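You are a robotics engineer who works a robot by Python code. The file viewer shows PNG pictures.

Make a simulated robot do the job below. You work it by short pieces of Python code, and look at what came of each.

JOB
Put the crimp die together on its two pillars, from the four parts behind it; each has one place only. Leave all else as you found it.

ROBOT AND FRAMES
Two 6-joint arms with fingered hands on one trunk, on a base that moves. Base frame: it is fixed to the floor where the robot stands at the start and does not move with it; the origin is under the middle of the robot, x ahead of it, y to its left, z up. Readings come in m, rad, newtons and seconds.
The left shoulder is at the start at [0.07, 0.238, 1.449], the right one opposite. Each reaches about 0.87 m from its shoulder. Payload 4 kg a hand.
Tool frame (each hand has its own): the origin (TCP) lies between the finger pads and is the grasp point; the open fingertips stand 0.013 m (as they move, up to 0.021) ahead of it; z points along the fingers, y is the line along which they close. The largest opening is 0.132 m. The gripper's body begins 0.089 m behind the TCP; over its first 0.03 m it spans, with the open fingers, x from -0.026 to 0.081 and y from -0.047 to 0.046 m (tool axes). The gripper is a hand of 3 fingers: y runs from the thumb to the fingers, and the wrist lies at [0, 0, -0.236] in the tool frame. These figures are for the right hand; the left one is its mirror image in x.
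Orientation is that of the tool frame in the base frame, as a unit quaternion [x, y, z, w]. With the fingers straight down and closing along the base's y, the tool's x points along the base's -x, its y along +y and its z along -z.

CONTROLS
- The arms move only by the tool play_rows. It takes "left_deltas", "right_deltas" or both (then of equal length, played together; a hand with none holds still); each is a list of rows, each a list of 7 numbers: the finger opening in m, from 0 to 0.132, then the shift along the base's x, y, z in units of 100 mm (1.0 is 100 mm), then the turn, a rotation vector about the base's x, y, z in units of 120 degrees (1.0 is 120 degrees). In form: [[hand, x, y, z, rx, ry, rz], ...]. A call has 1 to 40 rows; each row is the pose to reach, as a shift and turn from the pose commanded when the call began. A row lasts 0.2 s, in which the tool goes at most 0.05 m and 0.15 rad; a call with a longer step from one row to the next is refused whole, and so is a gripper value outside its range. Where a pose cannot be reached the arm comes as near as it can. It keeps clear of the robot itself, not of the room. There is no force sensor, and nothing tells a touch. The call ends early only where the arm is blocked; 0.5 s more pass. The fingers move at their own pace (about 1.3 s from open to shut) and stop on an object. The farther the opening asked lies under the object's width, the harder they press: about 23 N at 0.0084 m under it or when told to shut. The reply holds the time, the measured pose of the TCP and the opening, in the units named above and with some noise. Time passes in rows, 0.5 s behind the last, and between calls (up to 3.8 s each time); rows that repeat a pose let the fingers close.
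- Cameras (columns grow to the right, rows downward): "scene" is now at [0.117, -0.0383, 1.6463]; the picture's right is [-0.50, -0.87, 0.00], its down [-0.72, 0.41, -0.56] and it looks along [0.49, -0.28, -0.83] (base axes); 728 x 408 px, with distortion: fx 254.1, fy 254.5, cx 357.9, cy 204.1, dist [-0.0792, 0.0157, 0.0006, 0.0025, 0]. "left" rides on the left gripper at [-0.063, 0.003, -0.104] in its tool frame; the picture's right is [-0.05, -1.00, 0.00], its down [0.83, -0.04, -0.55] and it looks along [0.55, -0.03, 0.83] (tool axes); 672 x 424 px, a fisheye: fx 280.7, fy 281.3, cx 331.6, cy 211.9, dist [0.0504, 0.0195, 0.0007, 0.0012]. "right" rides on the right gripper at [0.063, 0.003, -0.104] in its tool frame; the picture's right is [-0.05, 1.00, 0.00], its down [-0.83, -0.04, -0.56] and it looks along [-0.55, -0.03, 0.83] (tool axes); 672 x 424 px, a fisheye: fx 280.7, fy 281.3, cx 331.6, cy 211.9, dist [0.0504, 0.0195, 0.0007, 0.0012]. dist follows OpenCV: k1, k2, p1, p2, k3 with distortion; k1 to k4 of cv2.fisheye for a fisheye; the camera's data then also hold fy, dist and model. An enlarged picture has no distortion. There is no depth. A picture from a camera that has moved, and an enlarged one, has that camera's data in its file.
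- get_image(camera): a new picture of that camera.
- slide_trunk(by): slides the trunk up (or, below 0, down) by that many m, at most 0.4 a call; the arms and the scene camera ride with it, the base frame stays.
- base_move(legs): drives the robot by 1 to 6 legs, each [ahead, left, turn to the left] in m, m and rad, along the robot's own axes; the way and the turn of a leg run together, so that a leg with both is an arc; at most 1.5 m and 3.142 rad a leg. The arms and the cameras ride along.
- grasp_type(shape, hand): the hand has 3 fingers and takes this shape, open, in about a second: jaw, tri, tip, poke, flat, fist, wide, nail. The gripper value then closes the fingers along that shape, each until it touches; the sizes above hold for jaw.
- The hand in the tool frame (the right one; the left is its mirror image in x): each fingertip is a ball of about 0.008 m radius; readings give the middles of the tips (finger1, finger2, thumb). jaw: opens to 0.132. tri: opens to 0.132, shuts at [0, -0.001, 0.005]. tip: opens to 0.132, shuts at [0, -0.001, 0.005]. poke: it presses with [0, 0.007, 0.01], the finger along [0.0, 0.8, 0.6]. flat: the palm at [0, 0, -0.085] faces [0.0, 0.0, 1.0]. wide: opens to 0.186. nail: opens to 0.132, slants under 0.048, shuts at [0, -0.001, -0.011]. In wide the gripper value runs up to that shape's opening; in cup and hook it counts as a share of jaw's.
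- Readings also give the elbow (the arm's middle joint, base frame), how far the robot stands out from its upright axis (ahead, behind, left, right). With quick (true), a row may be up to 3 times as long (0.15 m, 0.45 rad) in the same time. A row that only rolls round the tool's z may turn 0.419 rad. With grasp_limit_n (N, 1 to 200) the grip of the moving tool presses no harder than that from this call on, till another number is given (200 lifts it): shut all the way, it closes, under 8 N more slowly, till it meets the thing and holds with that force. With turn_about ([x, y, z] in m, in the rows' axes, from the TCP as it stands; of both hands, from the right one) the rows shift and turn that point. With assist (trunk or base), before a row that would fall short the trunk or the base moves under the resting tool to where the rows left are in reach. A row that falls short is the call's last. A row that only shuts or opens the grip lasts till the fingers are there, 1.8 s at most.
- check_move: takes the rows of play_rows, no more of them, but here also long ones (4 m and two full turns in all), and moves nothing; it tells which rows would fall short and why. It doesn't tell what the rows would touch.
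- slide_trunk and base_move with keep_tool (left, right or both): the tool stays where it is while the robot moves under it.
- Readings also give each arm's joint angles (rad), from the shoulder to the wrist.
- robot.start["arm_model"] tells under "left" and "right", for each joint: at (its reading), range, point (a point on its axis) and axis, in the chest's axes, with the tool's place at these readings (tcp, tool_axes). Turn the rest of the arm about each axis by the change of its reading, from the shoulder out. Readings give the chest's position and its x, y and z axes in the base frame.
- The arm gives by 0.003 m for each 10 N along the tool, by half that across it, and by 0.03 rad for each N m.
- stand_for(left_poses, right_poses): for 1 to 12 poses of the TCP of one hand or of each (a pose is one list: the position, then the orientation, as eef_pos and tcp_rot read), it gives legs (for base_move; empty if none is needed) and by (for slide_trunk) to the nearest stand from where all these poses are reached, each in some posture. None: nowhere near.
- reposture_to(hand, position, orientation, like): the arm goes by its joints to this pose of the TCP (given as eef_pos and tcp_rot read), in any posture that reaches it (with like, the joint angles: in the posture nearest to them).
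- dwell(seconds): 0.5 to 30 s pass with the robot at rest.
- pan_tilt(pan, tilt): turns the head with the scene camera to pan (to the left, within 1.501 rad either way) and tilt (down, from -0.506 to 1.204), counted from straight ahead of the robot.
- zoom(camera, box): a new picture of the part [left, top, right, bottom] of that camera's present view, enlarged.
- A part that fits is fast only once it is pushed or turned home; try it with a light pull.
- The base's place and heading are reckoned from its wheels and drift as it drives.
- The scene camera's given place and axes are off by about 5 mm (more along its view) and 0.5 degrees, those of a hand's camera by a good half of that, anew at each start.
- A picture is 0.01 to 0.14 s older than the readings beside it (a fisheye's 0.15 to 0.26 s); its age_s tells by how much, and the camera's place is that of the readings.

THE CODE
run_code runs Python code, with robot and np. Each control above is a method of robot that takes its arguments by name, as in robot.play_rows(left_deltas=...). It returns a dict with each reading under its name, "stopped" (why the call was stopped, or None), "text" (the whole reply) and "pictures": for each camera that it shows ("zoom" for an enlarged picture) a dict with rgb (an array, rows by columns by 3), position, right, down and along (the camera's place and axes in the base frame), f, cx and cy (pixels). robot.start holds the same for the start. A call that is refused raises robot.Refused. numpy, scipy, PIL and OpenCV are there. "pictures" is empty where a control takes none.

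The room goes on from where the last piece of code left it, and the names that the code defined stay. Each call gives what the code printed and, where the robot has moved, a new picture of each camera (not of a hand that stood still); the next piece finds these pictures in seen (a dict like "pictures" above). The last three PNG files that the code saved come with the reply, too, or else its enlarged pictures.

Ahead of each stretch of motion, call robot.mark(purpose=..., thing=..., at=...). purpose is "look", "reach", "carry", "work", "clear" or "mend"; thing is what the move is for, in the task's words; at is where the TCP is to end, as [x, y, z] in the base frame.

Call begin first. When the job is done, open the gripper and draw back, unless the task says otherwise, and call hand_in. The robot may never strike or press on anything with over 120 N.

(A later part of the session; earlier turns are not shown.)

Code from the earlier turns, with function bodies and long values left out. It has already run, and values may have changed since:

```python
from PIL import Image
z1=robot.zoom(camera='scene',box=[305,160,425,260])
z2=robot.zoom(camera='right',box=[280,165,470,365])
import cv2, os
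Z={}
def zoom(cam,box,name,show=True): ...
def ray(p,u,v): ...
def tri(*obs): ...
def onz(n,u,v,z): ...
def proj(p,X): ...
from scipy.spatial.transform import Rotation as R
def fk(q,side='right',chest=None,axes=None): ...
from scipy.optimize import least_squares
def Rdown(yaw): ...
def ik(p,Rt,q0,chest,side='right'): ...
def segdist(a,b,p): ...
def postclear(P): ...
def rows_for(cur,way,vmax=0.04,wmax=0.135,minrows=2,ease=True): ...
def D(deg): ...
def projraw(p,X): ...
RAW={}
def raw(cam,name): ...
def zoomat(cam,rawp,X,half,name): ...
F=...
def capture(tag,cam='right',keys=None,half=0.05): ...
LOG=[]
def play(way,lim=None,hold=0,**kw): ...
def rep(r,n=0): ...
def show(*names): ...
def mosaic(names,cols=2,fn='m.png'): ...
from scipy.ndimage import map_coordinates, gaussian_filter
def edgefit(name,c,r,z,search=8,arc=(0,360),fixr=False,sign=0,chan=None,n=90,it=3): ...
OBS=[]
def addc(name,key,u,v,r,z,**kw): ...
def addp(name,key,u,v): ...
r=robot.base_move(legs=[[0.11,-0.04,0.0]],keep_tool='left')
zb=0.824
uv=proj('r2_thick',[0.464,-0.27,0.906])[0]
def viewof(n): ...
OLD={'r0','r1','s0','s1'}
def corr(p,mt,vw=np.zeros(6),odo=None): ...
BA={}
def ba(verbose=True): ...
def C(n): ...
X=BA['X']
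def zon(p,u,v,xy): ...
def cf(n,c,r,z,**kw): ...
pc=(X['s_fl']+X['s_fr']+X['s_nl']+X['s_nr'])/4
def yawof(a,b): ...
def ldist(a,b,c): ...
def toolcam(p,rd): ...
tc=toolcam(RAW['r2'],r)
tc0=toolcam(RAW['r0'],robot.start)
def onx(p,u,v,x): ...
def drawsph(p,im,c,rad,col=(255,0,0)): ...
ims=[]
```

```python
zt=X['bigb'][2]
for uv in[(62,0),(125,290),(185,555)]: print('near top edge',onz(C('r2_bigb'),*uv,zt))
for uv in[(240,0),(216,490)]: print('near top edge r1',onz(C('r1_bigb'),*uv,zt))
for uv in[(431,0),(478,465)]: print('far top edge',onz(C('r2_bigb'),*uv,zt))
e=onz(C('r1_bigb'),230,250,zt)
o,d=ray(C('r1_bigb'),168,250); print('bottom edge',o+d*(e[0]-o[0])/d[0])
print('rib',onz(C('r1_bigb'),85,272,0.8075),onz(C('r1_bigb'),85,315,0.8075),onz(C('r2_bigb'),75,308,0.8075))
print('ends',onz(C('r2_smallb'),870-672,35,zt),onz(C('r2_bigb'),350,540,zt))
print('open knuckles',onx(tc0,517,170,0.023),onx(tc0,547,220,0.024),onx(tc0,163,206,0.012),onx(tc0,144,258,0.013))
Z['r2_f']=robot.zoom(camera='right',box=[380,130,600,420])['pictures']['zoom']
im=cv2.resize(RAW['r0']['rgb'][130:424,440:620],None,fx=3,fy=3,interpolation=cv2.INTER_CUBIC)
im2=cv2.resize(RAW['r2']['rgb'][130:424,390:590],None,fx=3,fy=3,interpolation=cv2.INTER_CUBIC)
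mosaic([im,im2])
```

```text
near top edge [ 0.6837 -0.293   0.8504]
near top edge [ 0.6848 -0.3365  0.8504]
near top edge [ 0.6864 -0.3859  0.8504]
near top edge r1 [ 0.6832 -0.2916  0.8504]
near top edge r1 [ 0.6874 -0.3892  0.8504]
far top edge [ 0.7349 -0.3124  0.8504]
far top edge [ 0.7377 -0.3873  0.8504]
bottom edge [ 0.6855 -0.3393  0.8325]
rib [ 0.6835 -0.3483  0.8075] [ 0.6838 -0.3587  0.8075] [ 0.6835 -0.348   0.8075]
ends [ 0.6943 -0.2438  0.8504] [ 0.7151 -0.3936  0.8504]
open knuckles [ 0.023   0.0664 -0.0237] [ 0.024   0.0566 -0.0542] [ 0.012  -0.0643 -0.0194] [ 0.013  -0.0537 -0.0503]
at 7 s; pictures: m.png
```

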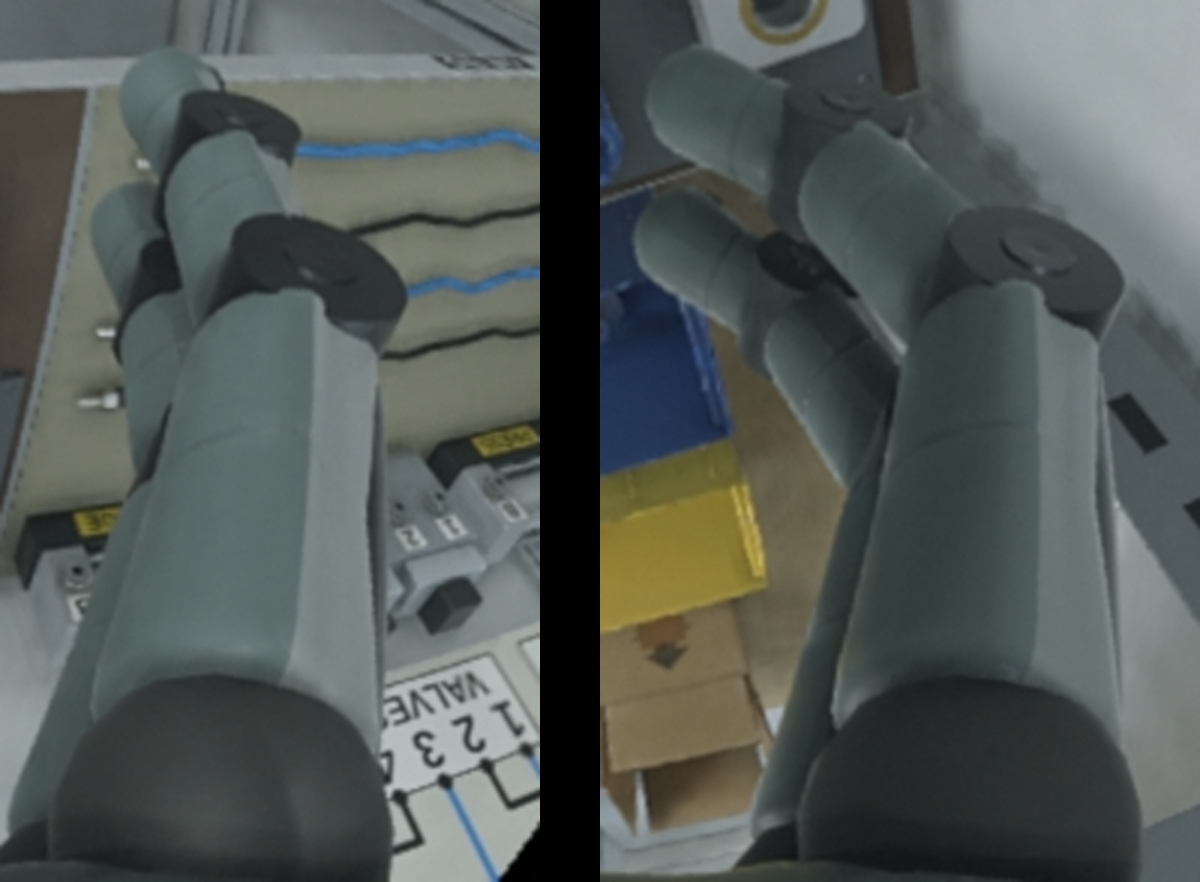

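```python
def drawc(p,im,c,r,z,col=(0,255,0),Rm=None):
    t=np.linspace(0,2*np.pi,72); P=np.c_[r*np.cos(t),r*np.sin(t),0*t]
    if Rm is not None: P=P@Rm.T
    uv=proj(p,P+np.r_[c[:2],z]); cv2.polylines(im,[np.int32(uv*16)],True,col,1,cv2.LINE_AA,4)
def colmask(im,col):
    f=im.astype(float); 
    if col=='red': return (f[...,0]-np.maximum(f[...,1],f[...,2]))>25
    if col=='blue': return ((f[...,2]-f[...,0])>45)&(f[...,2]-f[...,1]>25)
    if col=='brass': return (f[...,0]-f[...,2])>30
ims=[]
for n,c,ro,ri in[('r2_red',[0.6042,-0.2562],0.0165,0.011),('r1_red',[0.6042,-0.2562],0.0165,0.011),('r2_blue',[0.6392,-0.4054],0.0132,0.0082),('r_parts',[0.6392,-0.4054],0.0132,0.0082)]:
    im=Z[n]['rgb'].copy(); p=C(n)
    for rr,z in((ro,0.848),(ri,0.848),(ro,0.810)): drawc(p,im,c,rr,z)
    if n=='r_parts':
        for rr,z in((.0165,0.848),(.011,0.848),(.0165,0.810)): drawc(p,im,[0.6042,-0.2562],rr,z)
    ims.append(im)
mosaic(ims,fn='m1.png')
Z['s2_shelf']=robot.zoom(camera='scene',box=[330,70,530,260])['pictures']['zoom']
Z['r2_post']=robot.zoom(camera='right',box=[470,130,660,400])['pictures']['zoom']
show('s2_shelf','r2_post')
```

```text
at 7 s; pictures: m1.png, v0.png, v1.png
```

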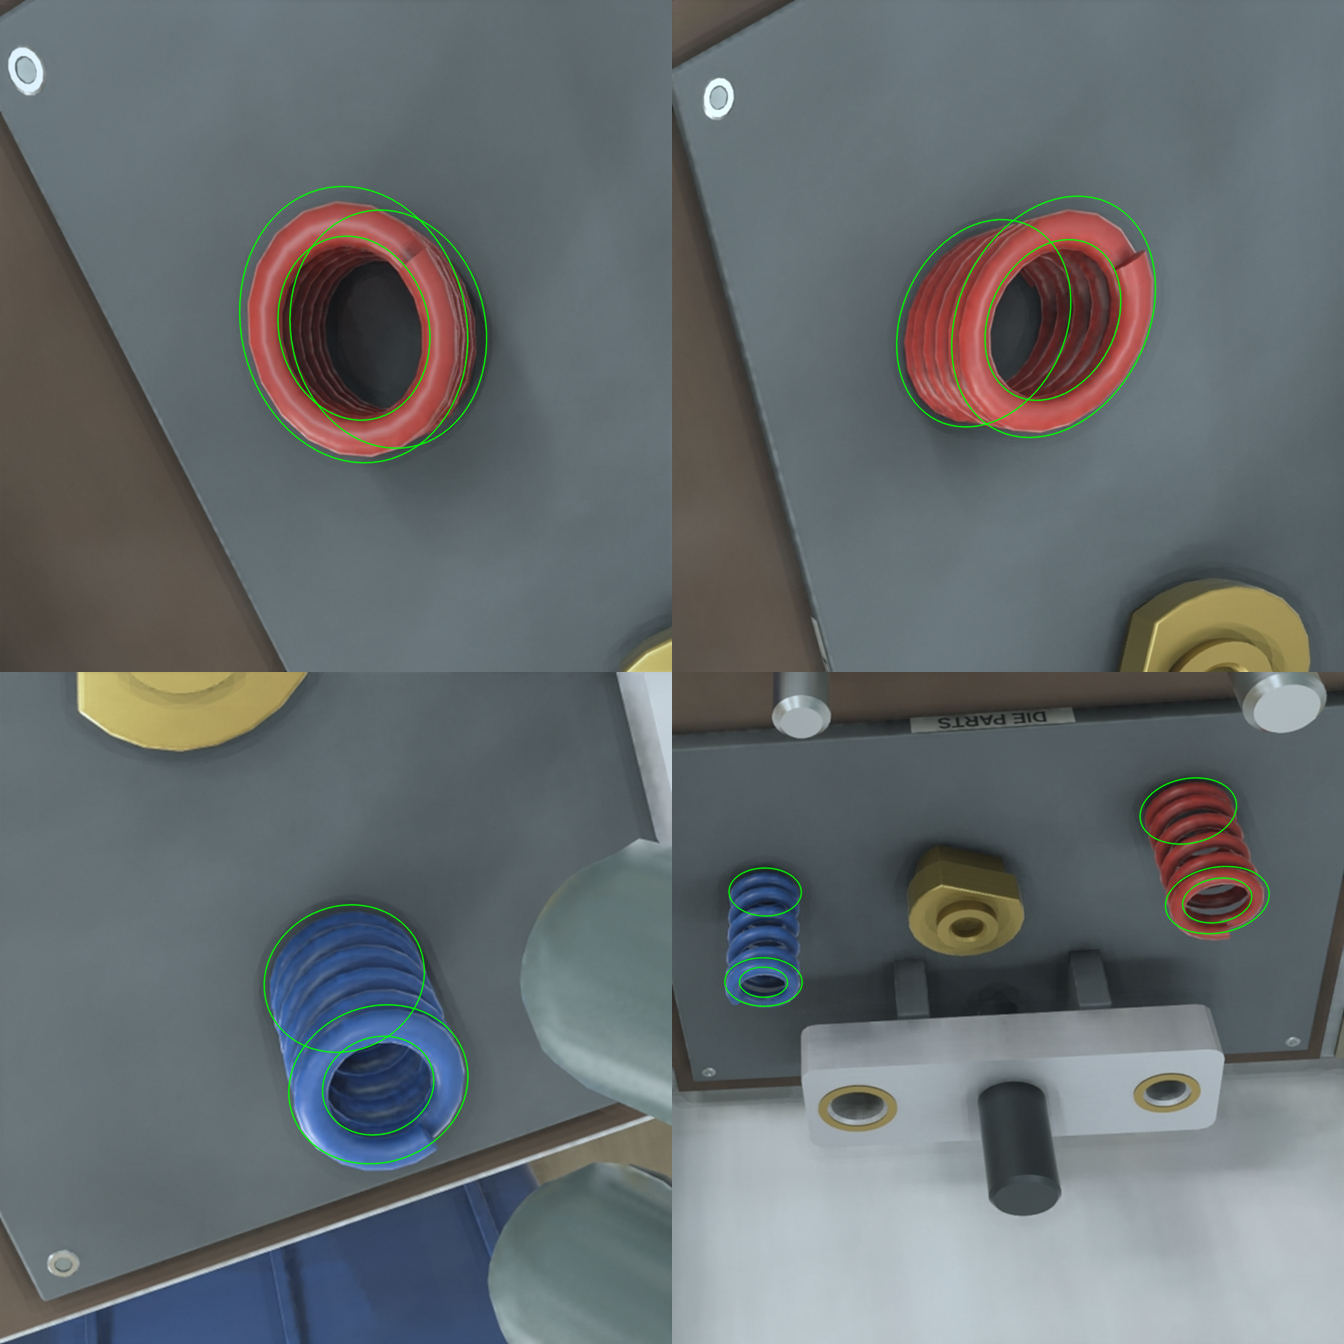

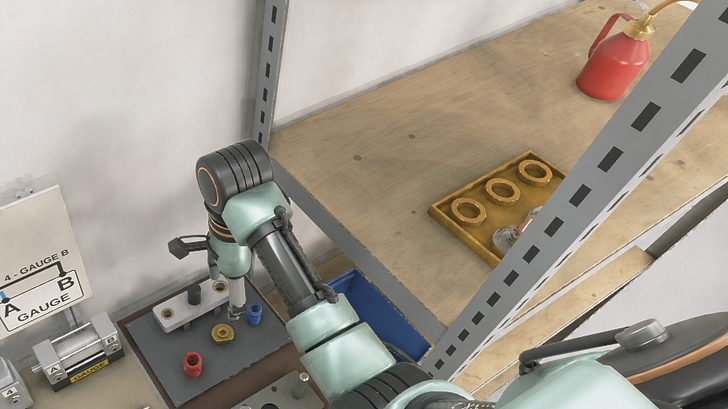

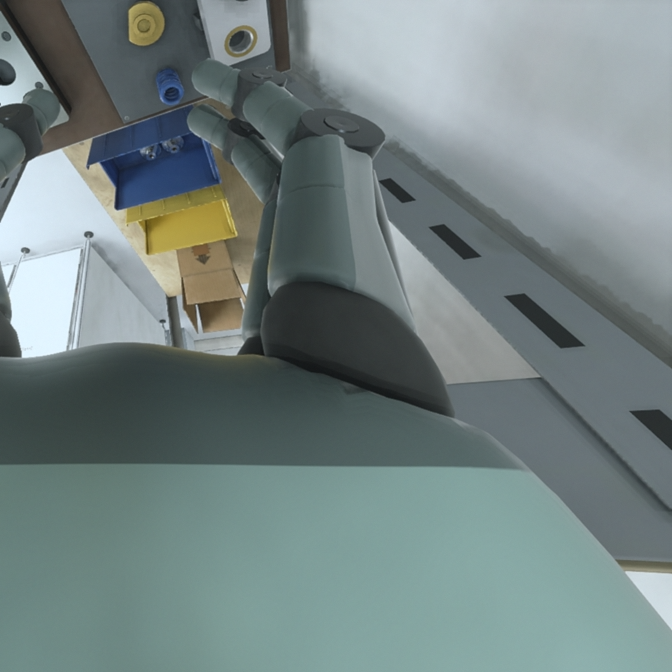

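```python
cf('r2_red',[0.6042,-0.2568],0.0153,0.848,arc=(60,290),search=8,chan=[1,-.5,-.5],sign=-1)
cf('r2_red',[0.6042,-0.2568],0.0103,0.848,search=8,chan=[1,1,1],sign=1)
cf('r1_red',[0.6042,-0.2568],0.0103,0.848,search=8,chan=[1,1,1],sign=1)
cf('r2_blue',[0.6392,-0.406],0.0127,0.848,arc=(-170,0),search=8,chan=[-1,0,1],sign=-1)
cf('r2_blue',[0.6392,-0.406],0.0077,0.848,search=8,chan=[1,1,1],sign=1)
cf('r2_thick',X['thick'],0.010,X['thick'][2]-0.0025,arc=(-80,80),search=6)
cf('r1_pocket',X['thick'],0.010,X['thick'][2]-0.0025,search=6)
cf('r1_thin',X['thin'],0.0075,X['thin'][2]-0.0025,arc=(0,180),search=6)
def vline(obs):
    A=[];b=[]
    for n,u,v in obs:
        o,d=ray(C(n),u,v); nn=np.array([-d[1],d[0]])/np.linalg.norm(d[:2]); A.append(nn);b.append(nn@o[:2])
    return np.linalg.lstsq(np.array(A),np.array(b),rcond=None)[0]
print('back post edge',vline([('r1_bigb',245,580),('r1_bigb',380,672),('r2_post',540,378),('r2_post',672,510)]))
print('front post far-left edge',vline([('r1_thin',863-672,400),('r1_thin',824-672,672),('s_shelf',467,10),('s_shelf',385,175)]))
o,d=ray(C('s2_shelf'),272,160); print(o+d*(-0.47-o[1])/d[1]); o,d=ray(C('s2_shelf'),447,328); print(o+d*(-0.48-o[1])/d[1])
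```

```text
r2_red [ 0.6039 -0.2566  0.848 ] r 15.14 res 0.04
r2_red [ 0.6038 -0.2565  0.848 ] r 10.15 res 0.05
r1_red [ 0.6045 -0.2567  0.848 ] r 10.37 res 0.05
r2_blue [ 0.639  -0.4055  0.848 ] r 12.75 res 0.05
r2_blue [ 0.6395 -0.4064  0.848 ] r 7.89 res 0.06
r2_thick [ 0.4681 -0.2723  0.9023] r 9.63 res 0.12
r1_pocket [ 0.4654 -0.2725  0.9023] r 9.59 res 0.00
r1_thin [ 0.4702 -0.3855  0.8961] r 7.08 res 0.00
back post edge [ 0.7506 -0.4761]
front post far-left edge [ 0.3727 -0.49  ]
[ 0.7254 -0.47    1.1013]
[ 0.3679 -0.48    1.1137]
at 7 s; pictures: none, as the robot has not moved
```

```python
DIST=[('s_fl','s_fr',.06),('s_nl','s_nr',.06),('s_fl','s_nl',.06),('s_fr','s_nr',.06),('bigb','smallb',.112)]
def ba(verbose=True,sd_d=0.00015):
    keys=sorted(k for k in set(o[1] for o in OBS) if len(set(viewof(o[0]) for o in OBS if o[1]==k))>1); ob=[o for o in OBS if o[1] in keys]
    views=sorted(set(viewof(o[0]) for o in ob))
    X0=np.array([BA['X'][k] if k in BA['X'] else tri(*[(o[0],o[2],o[3]) for o in ob if o[1]==k])[0] for k in keys])
    sig=np.r_[[.003]*3,[.005]*3,[.005]*3,[.009]*3,[.002,.002,.003],np.tile([.0004]*3+[.002]*3,len(views))]; n0=len(sig)
    byn={}
    for o in ob: byn.setdefault(o[0],[]).append(o)
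    ob=[o for n in byn for o in byn[n]]
    pre=[(n,viewof(n),views.index(viewof(n)),[keys.index(o[1]) for o in l],np.array([o[2:] for o in l]),np.array([0.7 if o[1][:2] in('s_','th','bi','sm','bo') and n[0]=='r' else 1.5 for o in l])[:,None]) for n,l in byn.items()]
    def f(x):
        X=x[n0:].reshape(-1,3); res=[]
        for n,vw,i,ki,uv,w in pre:
            p=corr(Z[n],x[:6] if vw[0]=='r' else x[6:12],x[15+6*i:21+6*i],x[12:15] if vw in OLD else None)
            res.append(((proj(p,X[ki])-uv)/w).ravel())
        dd=[(np.linalg.norm(X[keys.index(a)]-X[keys.index(b)])-d)/sd_d for a,b,d in DIST]
        return np.r_[np.concatenate(res),dd,x[:n0]/sig]
    s=least_squares(f,np.r_[np.zeros(n0),X0.ravel()],x_scale=1e-3,loss='soft_l1',f_scale=2); x=s.x
    cov=np.linalg.inv(s.jac.T@s.jac); sd=np.sqrt(np.diag(cov))
    BA.update(mt=x[:6],ms=x[6:12],odo=x[12:15],vw={v:x[15+6*i:21+6*i] for i,v in enumerate(views)},X={k:x[n0+3*i:n0+3*i+3] for i,k in enumerate(keys)})
    print('mount mm',(x[:3]*1e3).round(2),'+-',(sd[:3]*1e3).round(2),'deg',np.degrees(x[3:6]).round(2),'+-',np.degrees(sd[3:6]).round(2),'odo',x[12:15])
    rr=s.fun[:2*len(ob)].reshape(-1,2); print('rms',np.sqrt((rr**2).mean()).round(2),[(ob[i][:2],rr[i].round(1)) for i in range(len(ob)) if np.abs(rr[i]).max()>2.5])
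    if verbose:
        for v in views: print(' ',v,(BA['vw'][v][:3]*1e3).round(2),np.degrees(BA['vw'][v][3:]).round(2))
        for i,k in enumerate(keys): print(' ',k,BA['X'][k],(sd[n0+3*i:n0+3*i+3]*1e3).round(1))
ba(); X=BA['X']
cf('r2_red',[0.6042,-0.2568],0.0153,0.849,arc=(60,290),search=8,chan=[1,-.5,-.5],sign=-1)
cf('r2_blue',[0.6392,-0.406],0.0127,0.849,arc=(-170,0),search=8,chan=[-1,0,1],sign=-1)
print('red',tri((C('r2_red'),352,329),(C('r1_red'),381,321),(C('r_parts'),544,229)))
print('blue',tri((C('r2_blue'),1051-672,417),(C('r_parts'),91,313),(C('s_parts'),504,150)))
```

```text
mount mm [-0.17  1.53  1.88] +- [0.93 1.69 2.39] deg [ 0.07 -0.18 -0.15] +- [0.1  0.15 0.21] odo [ 0.0034 -0.0013 -0.001 ]
rms 0.38 []
  r0 [ 0.    0.03 -0.05] [-0.01 -0.   -0.02]
  r1 [ 0.06 -0.07 -0.17] [ 0.    0.02 -0.  ]
  r2 [-0.1   0.05  0.21] [ 0.02 -0.    0.02]
  s0 [ 0.04 -0.    0.01] [-0.01 -0.    0.02]
  bigb [ 0.7108 -0.3755  0.8534] [0.8 1.  2.9]
  boss [ 0.6321 -0.3353  0.837 ] [0.9 0.8 2.9]
  fl_l [ 0.4574 -0.3179  0.8253] [1.  0.8 2.9]
  fl_r [ 0.4584 -0.3421  0.8254] [0.9 0.8 2.9]
  if_l [ 0.6234 -0.3178  0.8325] [0.9 0.8 3. ]
  if_r [ 0.6143 -0.344   0.8324] [0.9 0.8 2.9]
  m_fr [ 0.7511 -0.4354  0.8115] [1.  1.2 3.1]
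  m_nl [ 0.5654 -0.2074  0.8116] [1.3 0.8 3. ]
  m_nr [ 0.5754 -0.4432  0.8109] [0.8 0.8 3. ]
  s_fl [ 0.4973 -0.2983  0.8256] [1.  0.8 2.9]
  s_fr [ 0.4999 -0.3583  0.8254] [0.9 0.8 2.9]
  s_nl [ 0.4373 -0.3008  0.8257] [1.  0.9 2.9]
  s_nr [ 0.4399 -0.3608  0.8256] [0.9 0.9 2.9]
  smallb [ 0.7061 -0.2635  0.8535] [1.1 1.  3. ]
  thick [ 0.4662 -0.2738  0.9074] [1.  0.8 2.9]
  thin [ 0.4709 -0.3856  0.9013] [0.8 0.8 2.9]
r2_red [ 0.6041 -0.2569  0.849 ] r 15.53 res 0.06
r2_blue [ 0.6383 -0.4051  0.849 ] r 13.19 res 0.11
red (array([ 0.6037, -0.2577,  0.8513]), [0.00023460904794641904, 0.0001038445141170087, 0.0002792633743036451])
blue (array([ 0.6384, -0.4057,  0.8522]), [4.893694317683666e-05, 8.948122972070592e-05, 9.427020915336665e-05])
at 7 s; pictures: none, as the robot has not moved
```

```python
F.update({'thick':[0.4662,-0.2738,0.875],'thin':[0.4709,-0.3856,0.87],'pocket':[0.4686,-0.3296,0.8255],'red':[0.6037,-0.2579,0.835],'blue':[0.6384,-0.406,0.835],'ins':[0.6321,-0.3353,0.832]})
robot.mark(purpose='reach',thing='red spring',at=[0.6028,-0.2578,0.846])
r=play([([0.604,-0.264,0.905],D(-97),0.054),([0.6028,-0.2578,0.88],D(-95),0.054,0.025),([0.6028,-0.2578,0.846],D(-95),0.054,0.017)])
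RD={'r3':r}
capture('r3',keys=['red','ins','blue','pocket'],half=0.045); capture('s3','scene',keys=['red'],half=0.03)
p=C('r3_red'); im=Z['r3_red']['rgb'].copy()
for rr,z in((.0152,0.8513),(.0102,0.8513),(.0152,0.8135)): drawc(p,im,F['red'],rr,z)
show(im,'s3_red')
```

```text
rows 7 t 9.0 stopped None pos [0.6069, -0.2583, 0.8613] err mm [ 4.1 -0.5 15.3] rot err deg [-0.25 -2.1  -0.11] w 0.0537
   tips [[0.0124, 0.0288, 0.0013], [-0.013, 0.035, 0.0056], [-0.0004, -0.0357, 0.0047]] q [0.234, -0.047, 0.0, 1.279, -0.047, -1.477, 0.101] chest [0.1122, -0.0396, 1.4486]
at 9 s; pictures: scene, right, left, v0.png, v1.png
```

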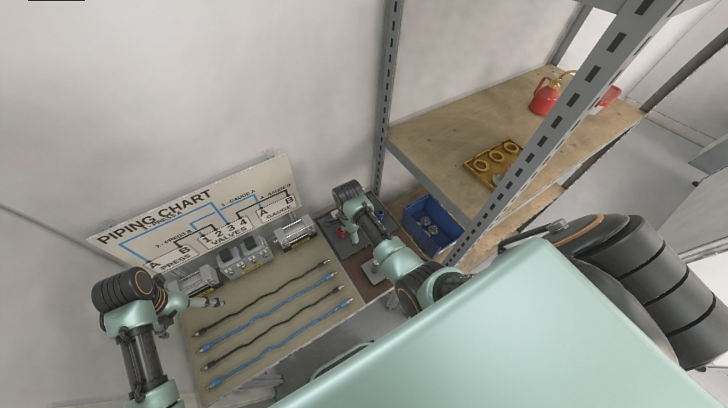

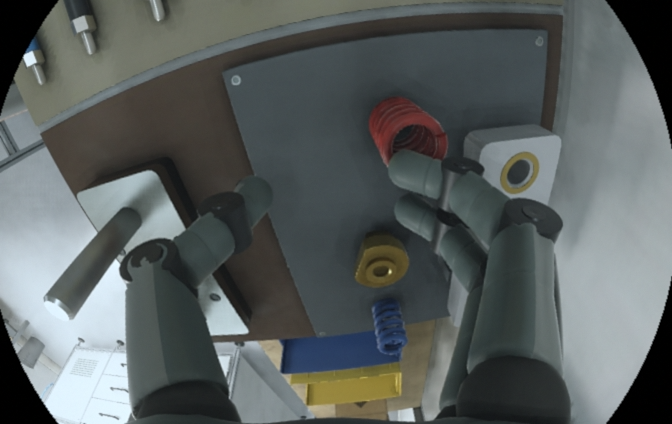

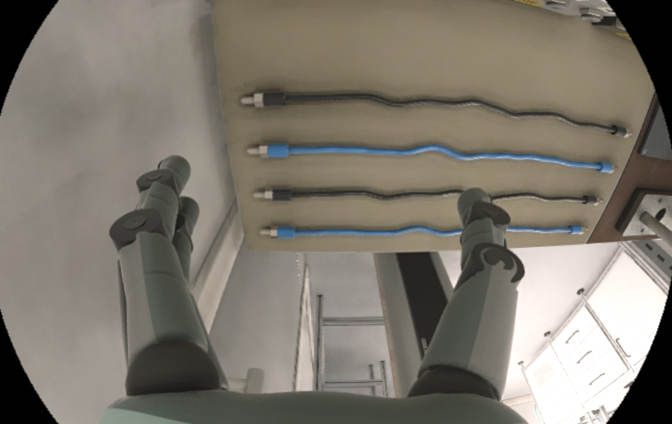

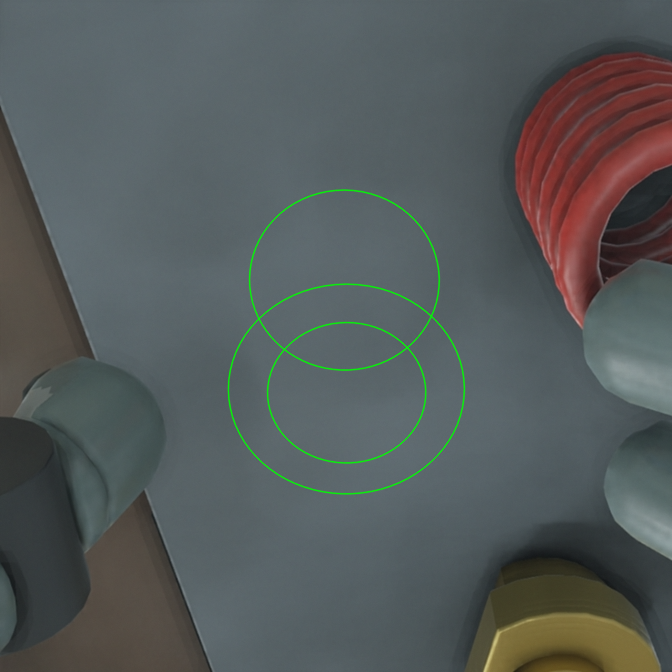

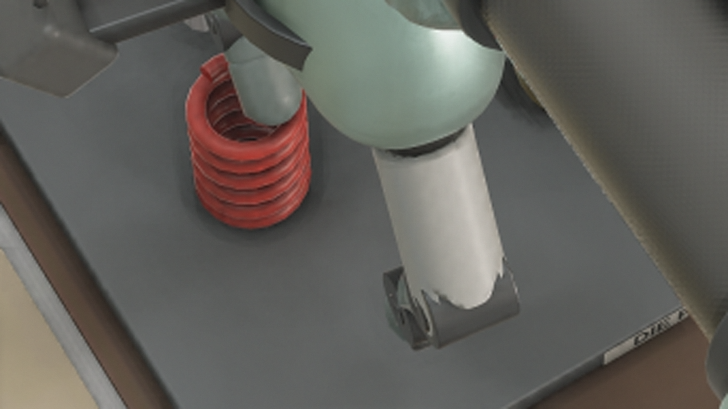

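```python
print(r['text'])
p=corr(RAW['r3'],BA['mt']); im=cv2.resize(RAW['r3']['rgb'],None,fx=2,fy=2,interpolation=cv2.INTER_CUBIC)
for k,x in list(X.items())+[('red',np.r_[F['red'][:2],0.851]),('blue',np.r_[F['blue'][:2],0.851])]:
    u,v=projraw(p,x)[0]*2+0.5; cv2.circle(im,(int(u),int(v)),4,(0,255,0),1); cv2.putText(im,k,(int(u)+5,int(v)),0,0.4,(255,255,0))
print('red now',onz(p,415,139,0.851),onz(p,393,122,0.813))
show(im)
print(np.array(rows_for([np.array([0.6144,-0.3298,0.9845]),D(-107.72),0.062],[([0.604,-0.264,0.905],D(-97),0.054),([0.6028,-0.2578,0.88],D(-95),0.054,0.025),([0.6028,-0.2578,0.846],D(-95),0.054,0.017)])))
```

```text
time: 9.0
left_eef_pos: [0.5458, 0.2376, 0.9617]
left_tcp_rot: [0.001, 1.0, 0.0, 0.0]
left_grip_width: 0.1317
left_shape: jaw
left_fingertips: [[-0.0117, 0.074, 0.0048], [0.0114, 0.0744, 0.0047], [-0.0001, -0.075, 0.0036]]
left_joint angles: [0.075, 0.141, 0.0, 1.794, 0.147, -1.868, 1.604]
left_elbow: [0.2373, 0.2448, 1.1353]
right_eef_pos: [0.6069, -0.2583, 0.8613]
right_tcp_rot: [0.738, 0.675, 0.012, 0.014]
right_grip_width: 0.0537
right_shape: jaw
right_fingertips: [[0.0124, 0.0288, 0.0013], [-0.013, 0.035, 0.0056], [-0.0004, -0.0357, 0.0047]]
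right_joint angles: [0.234, -0.047, 0.0, 1.279, -0.047, -1.477, 0.101]
right_elbow: [0.2859, -0.2612, 1.1482]
right joints allow a turn about the tool's z of: [2.793, -2.967]
trunk travel left (down, up): [-0.894, 0.046]
robot x, y, heading: [0.1131, -0.0429, 0.001]
stands out: [0.563, 0.256, 0.362, 0.293]
chest position: [0.1122, -0.0396, 1.4486]
chest axes: [[1.0, -0.0007, 0.0011], [0.0007, 1.0, -0.0011], [-0.0011, 0.0011, 1.0]]
head pan, tilt: [-0.524, 0.97]
red now [ 0.6471 -0.2413  0.851 ] [ 0.6459 -0.244   0.813 ]
[[ 0.0606 -0.0188  0.1189 -0.1437  0.      0.      0.0161]
 [ 0.0577 -0.0564  0.3568 -0.4311  0.      0.      0.0484]
 [ 0.0548 -0.094   0.5947 -0.7185  0.      0.      0.0807]
 [ 0.054  -0.112   0.6994 -0.9617  0.      0.      0.1004]
 [ 0.054  -0.116   0.72   -1.146   0.      0.      0.106 ]
 [ 0.054  -0.116   0.72   -1.3053  0.      0.      0.106 ]
 [ 0.054  -0.116   0.72   -1.385   0.      0.      0.106 ]]
at 9 s; pictures: v0.png
```

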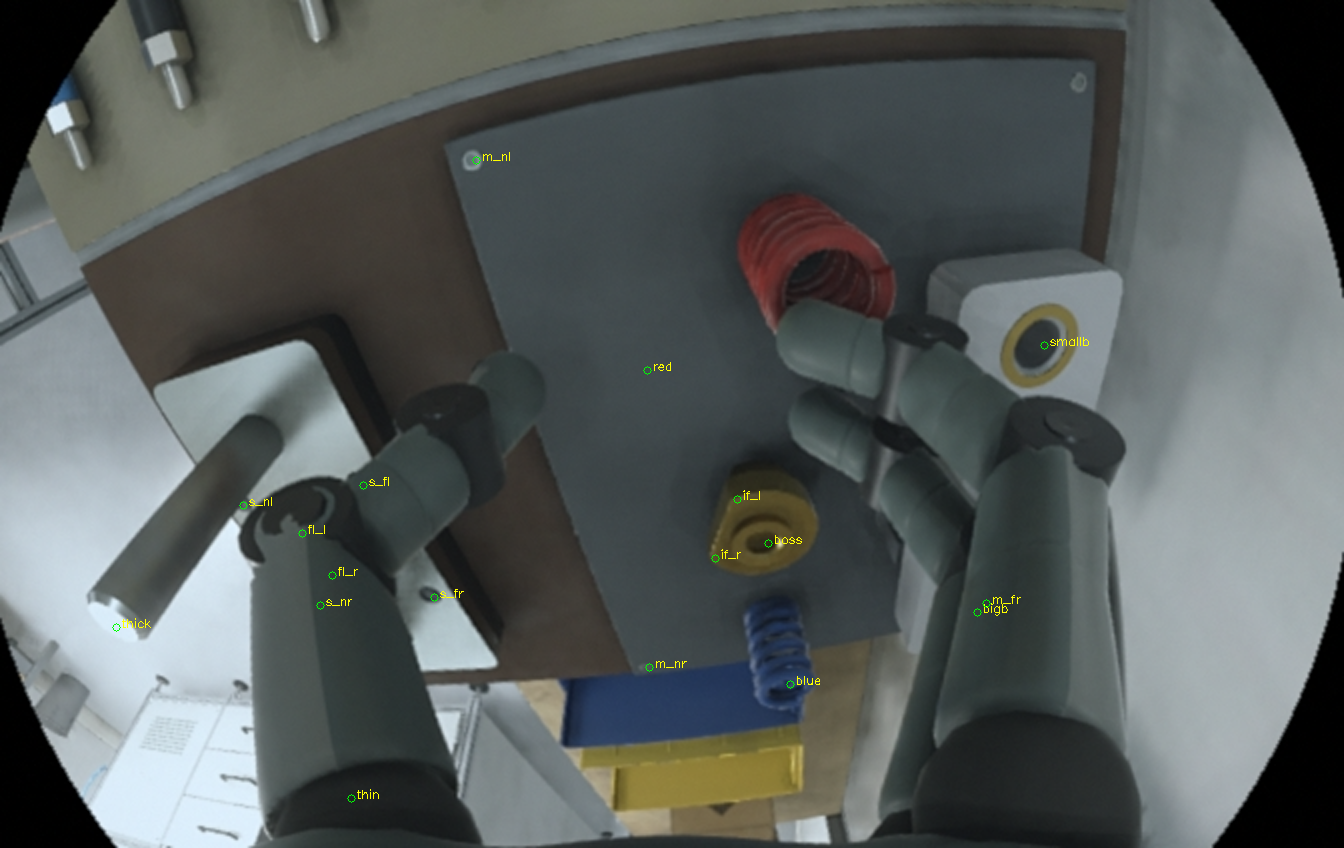

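```python
Z['s3_gauge']=robot.zoom(camera='scene',box=[262,195,372,270])['pictures']['zoom']
im0=cv2.resize(RAW['s0']['rgb'][160:250,255:375],None,fx=6,fy=6,interpolation=cv2.INTER_CUBIC)
show('s3_gauge','r_parts',Z['r0_red']['rgb'])
p0=Z['r0_smallb']; 
print([k for k in Z if k.startswith('s0') or k.startswith('s2')])
Image.fromarray(z2['pictures']['zoom']['rgb']).save('v1.png'); Z['r0_w']=z2['pictures']['zoom']; Z['s0_w']=z1['pictures']['zoom']; Image.fromarray(Z['s0_w']['rgb']).save('v2.png')
```

```text
['s0_thick', 's0_thin', 's0_pocket', 's0_red', 's0_blue', 's0_ins', 's0_bigb', 's0_smallb', 's2_thick', 's2_thin', 's2_pocket', 's2_red', 's2_blue', 's2_ins', 's2_bigb', 's2_smallb', 's2_shelf']
at 9 s; pictures: v0.png, v1.png, v2.png
```

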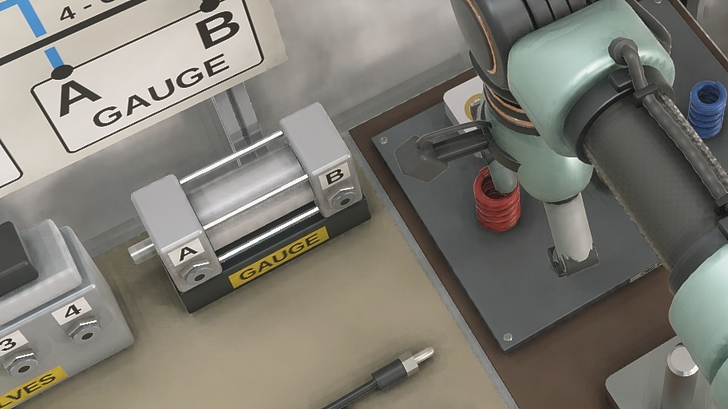

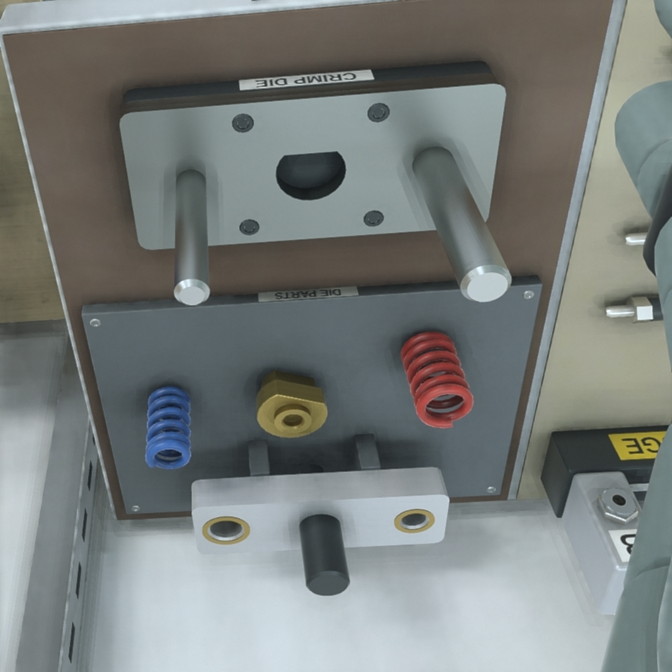

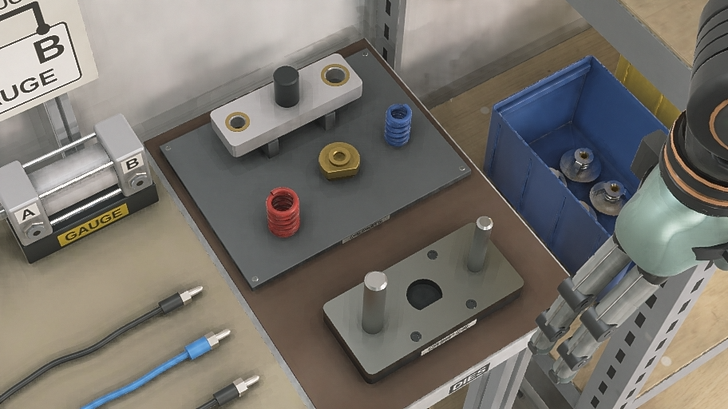

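```python
print('gauge foot near-right bottom',tri((C('r0_w'),552,432),(C('s0_w'),159,199)))
print('gauge B top near-right',tri((C('r0_w'),600,575),(C('s0_w'),145,150),(C('s3_gauge'),351,155)))
print('gauge B top near-right',tri((C('s0_w'),145,150),(C('s3_gauge'),351,155)))
print('nut',tri((C('r0_w'),619,500),(C('s0_w'),142,181),(C('s3_gauge'),344,200)))
for z in(0.87,0.88): print(onz(C('s3_gauge'),351,155,z),onz(C('s3_gauge'),320,102,z))
print('plate corner',onz(p,482,147,0.8535),onz(p,561,137,0.8535))
```

```text
gauge foot near-right bottom (array([ 0.6938, -0.1676,  0.8044]), [0.0008262131881464032, 0.0008262131881467915])
gauge B top near-right (array([ 0.6952, -0.168 ,  0.889 ]), [0.006751914201838931, 0.0023497274395464143, 0.004414195107209093])
gauge B top near-right (array([ 0.6837, -0.1636,  0.9017]), [0.0005579089069297167, 0.0005579089069297948])
nut (array([ 0.6818, -0.1522,  0.8595]), [0.0004285922684732661, 0.0025071165116194497, 0.0023191270649230698])
[ 0.7031 -0.1668  0.87  ] [ 0.7514 -0.1655  0.87  ]
[ 0.697  -0.1656  0.88  ] [ 0.7448 -0.1644  0.88  ]
plate corner [ 0.6797 -0.2474  0.8535] [ 0.7282 -0.2454  0.8535]
at 9 s; pictures: none, as the robot has not moved
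```

```python
F['red']=[0.6465,-0.2428,0.835]
robot.mark(purpose='mend',thing='red spring',at=[0.646,-0.2435,0.885])
r=play([([0.6028,-0.2578,0.885],D(-95),0.054,0.02),([0.646,-0.2435,0.885],D(-45),0.054)])
RD['r4']=r
capture('r4',keys=['red','ins','smallb','pocket'],half=0.045); capture('s4','scene',keys=['red'],half=0.03)
p=C('r4_red'); im=Z['r4_red']['rgb'].copy()
for rr,z in((.0152,0.8513),(.0102,0.8513),(.0152,0.8135)): drawc(p,im,F['red'],rr,z)
show(im,'s4_red')
```

```text
rows 10 t 11.6 stopped None pos [0.6453, -0.2427, 0.8865] err mm [-0.7  0.8  1.5] rot err deg [-0.3  -0.12 -0.18] w 0.0545
   tips [[0.0122, 0.0343, 0.0058], [-0.013, 0.035, 0.0056], [-0.0004, -0.0357, 0.0047]] q [0.375, -0.079, 0.0, 1.166, -0.077, -1.539, -0.752] chest [0.1168, -0.04, 1.4486]
at 12 s; pictures: scene, right, v0.png, v1.png
```

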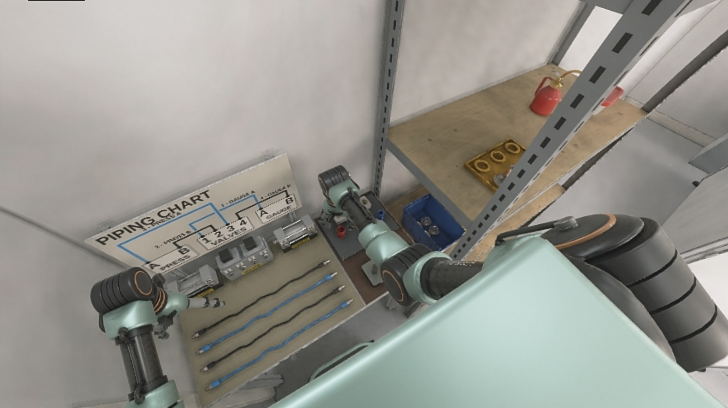

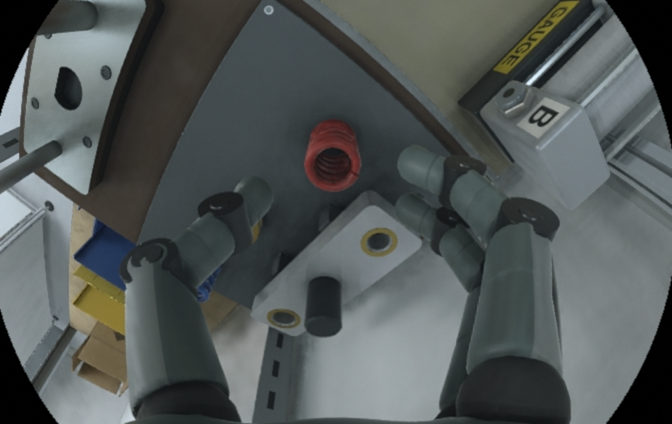

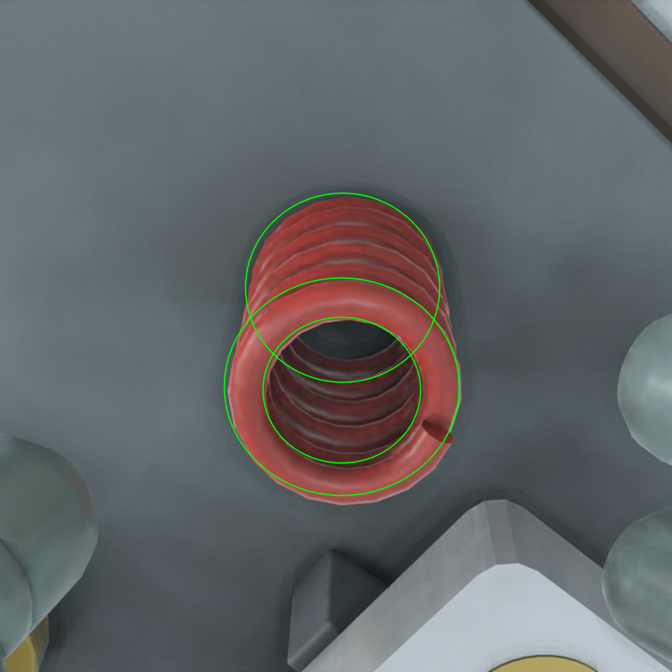

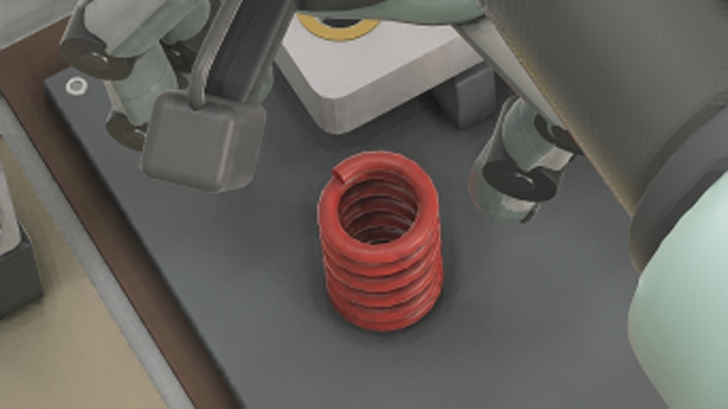

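```python
CIRC={'s_fl':(0.005,{}),'s_fr':(0.005,{}),'s_nl':(0.005,{}),'s_nr':(0.005,{}),'thick':(0.0075,{}),'thin':(0.005,{}),
      'bigb':(0.0145,dict(chan=[1,0,-1],sign=-1)),'smallb':(0.012,dict(chan=[1,0,-1],sign=-1)),'boss':(0.0105,{})}
def auto(tag,keys,view=True):
    ims=[]
    for k in keys:
        rad,kw=CIRC[k]; x=BA['X'][k]; n=tag+'_f'+k
        try: zoomat('right',RAW[tag],x,max(0.02,rad*2),n)
        except Exception as e: print(k,'not in view'); continue
        Z['_t']=C(n); ppm=np.linalg.norm(proj('_t',x+[.001,0,0])-proj('_t',x))/2+np.linalg.norm(proj('_t',x+[0,.001,0])-proj('_t',x))/2
        try: Xc,rr,res,e=edgefit('_t',x,rad,x[2],search=1.2*ppm,it=4,**kw)
        except Exception as ex: print(k,'fail'); continue
        ok=res<0.08 and abs(rr-rad)<0.0003
        print(k,'d mm',((Xc-x)*1e3)[:2].round(2),'r %.2f res %.2f'%(rr*1e3,res),ok)
        if ok: addp(n,k,*proj('_t',Xc)[0])
        im=Z[n]['rgb'].copy(); drawc(Z['_t'],im,Xc,rr,Xc[2]); ims.append(cv2.resize(im,(336,336),interpolation=cv2.INTER_AREA))
    if view and ims: mosaic(ims,cols=4,fn='auto.png')
auto('r4',['s_fl','s_fr','s_nl','s_nr','bigb','smallb'])
ba(False); X=BA['X']
def camtool(tag):
    p=RAW[tag]; rd=RD[tag]; Rt=R.from_quat(rd['right_tcp_rot']).as_matrix(); Rc=np.stack([p['right'],p['down'],p['along']],1)
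    return Rt.T@(p['position']-np.array(rd['right_eef_pos'])), Rt.T@Rc
RD['r0']=robot.start; RD['r1']=LOG[0]
for t in('r0','r1','r3','r4'): a,b=camtool(t); print(t,a,b.T.ravel())
cf('r4_red',F['red'],0.0151,0.8513,arc=(90,270),search=8,chan=[1,1,1]);
print(X['thick'],X['thin'],X['boss'],X['bigb'],X['smallb'])
```

```text
s_fl d mm [-0.39  1.86] r 4.81 res 0.10 False
s_fr d mm [0.7  1.42] r 4.53 res 0.09 False
s_nl d mm [-0.25  0.56] r 4.31 res 0.11 False
s_nr d mm [0.31 0.95] r 4.49 res 0.08 False
bigb d mm [-0.75  0.74] r 14.46 res 0.13 False
smallb d mm [-0.62  0.78] r 11.78 res 0.09 False
mount mm [-0.17  1.53  1.88] +- [0.93 1.69 2.39] deg [ 0.07 -0.18 -0.15] +- [0.1  0.15 0.21] odo [ 0.0034 -0.0013 -0.001 ]
rms 0.38 []
r0 [ 0.062   0.0043 -0.1041] [-0.0516  0.9987 -0.0012 -0.8301 -0.0435 -0.5561 -0.5553 -0.0277  0.8312]
r1 [ 0.0631  0.0026 -0.1047] [-0.05    0.9987  0.0003 -0.8305 -0.0414 -0.5557 -0.5549 -0.028   0.8314]
r3 [ 0.0633  0.004  -0.1057] [-0.0522  0.9986 -0.0009 -0.8319 -0.044  -0.5531 -0.5524 -0.028   0.8331]
r4 [ 0.0632  0.0045 -0.1039] [-0.0516  0.9987 -0.0013 -0.8306 -0.0436 -0.5552 -0.5544 -0.0275  0.8318]
r4_red [ 0.6473 -0.2427  0.8513] r 15.37 res 0.06
[ 0.4662 -0.2738  0.9074] [ 0.4709 -0.3856  0.9013] [ 0.6321 -0.3353  0.837 ] [ 0.7108 -0.3755  0.8534] [ 0.7061 -0.2635  0.8535]
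at 12 s; pictures: auto.png
```

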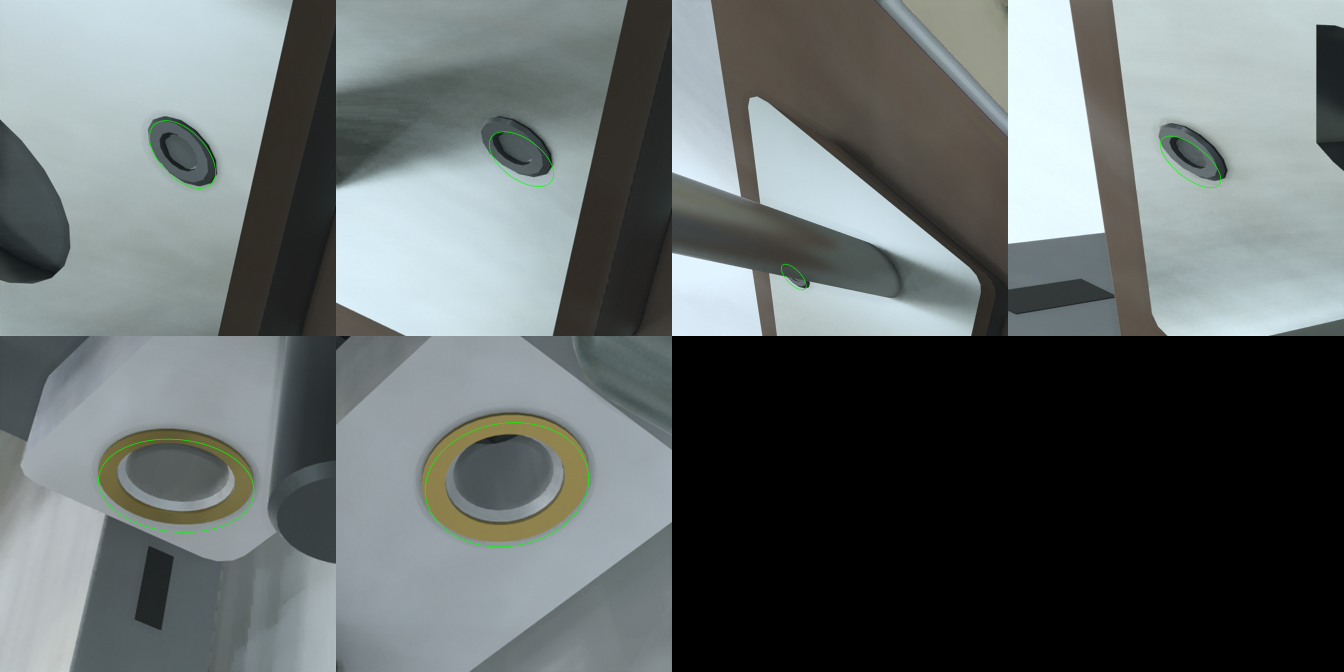

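```python
def coarse(p,x,rad,chan=None,span=0.005,arc=(0,360)):
    im=p['rgb'].astype(float); g=gaussian_filter(im@np.array(chan or [1,1,1],float),2.5); gy,gx=np.gradient(g); G=np.sqrt(np.hypot(gx,gy))
    t=np.radians(np.linspace(arc[0],arc[1],48,endpoint=False)); ring=np.c_[rad*np.cos(t),rad*np.sin(t),0*t]; best=(-1,None)
    s=np.arange(-span,span+1e-9,0.00025); off=np.array([[a,b,0] for a in s for b in s])
    uv=proj(p,(x+off[:,None]+ring[None]).reshape(-1,3)); sc=map_coordinates(G,[uv[:,1],uv[:,0]],order=1).reshape(len(off),-1).mean(1)
    return x+off[sc.argmax()]
def auto(tag,keys,view=True,fresh=True):
    ims=[]
    for k in keys:
        rad,kw=CIRC[k]; x=BA['X'][k]; n=tag+'_f'+k
        if fresh:
            try: zoomat('right',RAW[tag],x,max(0.02,rad*2),n)
            except Exception as e: print(k,'not in view'); continue
        Z['_t']=C(n)
        try: Xc,rr,res,e=edgefit('_t',coarse(Z['_t'],x,rad,kw.get('chan')),rad,x[2],search=8,it=3,**kw)
        except Exception as ex: print(k,'fail'); continue
        ok=res<0.15 and abs(rr-rad)<0.0004
        print(k,'d mm',((Xc-x)*1e3)[:2].round(2),'r %.2f res %.2f'%(rr*1e3,res),ok)
        if ok: addp(n,k,*proj('_t',Xc)[0])
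        im=Z[n]['rgb'].copy(); drawc(Z['_t'],im,Xc,rr,Xc[2]); ims.append(cv2.resize(im,(336,336),interpolation=cv2.INTER_AREA))
    if view and ims: mosaic(ims,cols=4,fn='auto.png')
auto('r4',['s_fl','s_fr','s_nr','bigb','smallb'],fresh=False)
ba(); X=BA['X']
cf('r4_red',F['red'],0.0151,0.8513,arc=(90,270),search=8,chan=[1,1,1]);
```

```text
s_fl d mm [-0.5   2.37] r 4.96 res 0.03 True
s_fr d mm [-0.34  3.26] r 5.00 res 0.05 True
s_nr d mm [0.74 3.6 ] r 4.98 res 0.06 True
bigb d mm [-2.4   2.98] r 14.53 res 0.06 True
smallb d mm [-1.81  1.57] r 12.10 res 0.05 True
mount mm [-0.5   1.91  2.29] +- [0.61 1.71 2.45] deg [ 0.13 -0.21 -0.36] +- [0.1  0.13 0.16] odo [ 0.0024 -0.0015 -0.0011]
rms 0.4 []
  r0 [-0.16 -0.05 -0.02] [ 0.1   0.01 -0.04]
  r1 [ 0.21  0.01 -0.26] [ 0.01 -0.05  0.02]
  r2 [-0.42  0.04 -0.01] [ 0.04 -0.    0.01]
  r4 [0.31 0.02 0.28] [-0.23  0.11  0.03]
  s0 [ 0.04 -0.01  0.01] [-0.01  0.    0.02]
  bigb [ 0.7098 -0.3752  0.8526] [0.6 0.6 3. ]
  boss [ 0.631  -0.3352  0.8364] [0.6 0.5 3. ]
  fl_l [ 0.4561 -0.3183  0.825 ] [0.6 0.8 3. ]
  fl_r [ 0.4572 -0.3424  0.8251] [0.6 0.8 3. ]
  if_l [ 0.6222 -0.3178  0.8318] [0.6 0.6 3. ]
  if_r [ 0.6132 -0.344   0.8318] [0.6 0.6 3. ]
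  m_fr [ 0.7502 -0.435   0.8106] [0.9 0.9 3.1]
  m_nl [ 0.5638 -0.2074  0.8111] [0.7 0.6 3. ]
  m_nr [ 0.5745 -0.4432  0.8103] [0.7 0.7 3.1]
  s_fl [ 0.4959 -0.2986  0.8253] [0.6 0.7 3. ]
  s_fr [ 0.4987 -0.3585  0.8251] [0.6 0.7 3. ]
  s_nl [ 0.436  -0.3013  0.8255] [0.6 0.8 3. ]
  s_nr [ 0.4388 -0.3612  0.8251] [0.6 0.8 3. ]
  smallb [ 0.7049 -0.2633  0.8528] [0.7 0.6 3. ]
  thick [ 0.4648 -0.2743  0.9071] [0.6 0.7 3. ]
  thin [ 0.4699 -0.3859  0.9009] [0.6 0.7 3. ]
r4_red [ 0.6484 -0.243   0.8513] r 16.70 res 0.06
at 12 s; pictures: auto.png
```

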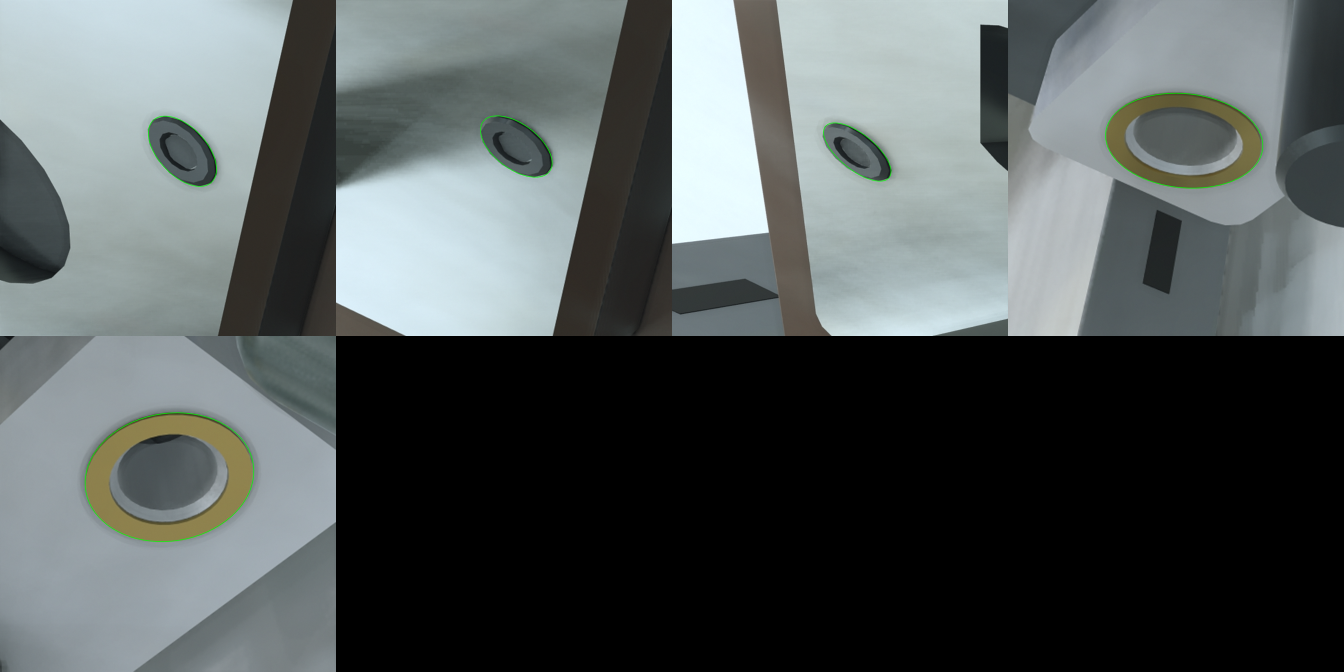

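```python
F['red']=[0.6460,-0.2425,0.835]
robot.mark(purpose='reach',thing='red spring',at=[0.646,-0.2435,0.8455])
r=play([([0.646,-0.2435,0.8455],D(-45),0.054,0.013)])
RD['r5']=r
capture('r5',keys=['red'],half=0.045); capture('s5','scene',keys=['red'],half=0.03)
p=C('r5_red'); im=Z['r5_red']['rgb'].copy()
for rr,z in((.0152,0.8513),(.0102,0.8513),(.0152,0.8135)): drawc(p,im,F['red'],rr,z)
show(im,'s5_red')
```

```text
rows 5 t 13.1 stopped None pos [0.6434, -0.2416, 0.8464] err mm [-2.6  1.9  0.9] rot err deg [-0.15 -0.06 -0.18] w 0.0545
   tips [[0.0122, 0.0343, 0.0058], [-0.013, 0.035, 0.0056], [-0.0004, -0.0357, 0.0047]] q [0.398, -0.072, 0.0, 1.007, -0.072, -1.401, -0.744] chest [0.1169, -0.0402, 1.4486]
at 13 s; pictures: scene, right, v0.png, v1.png
```

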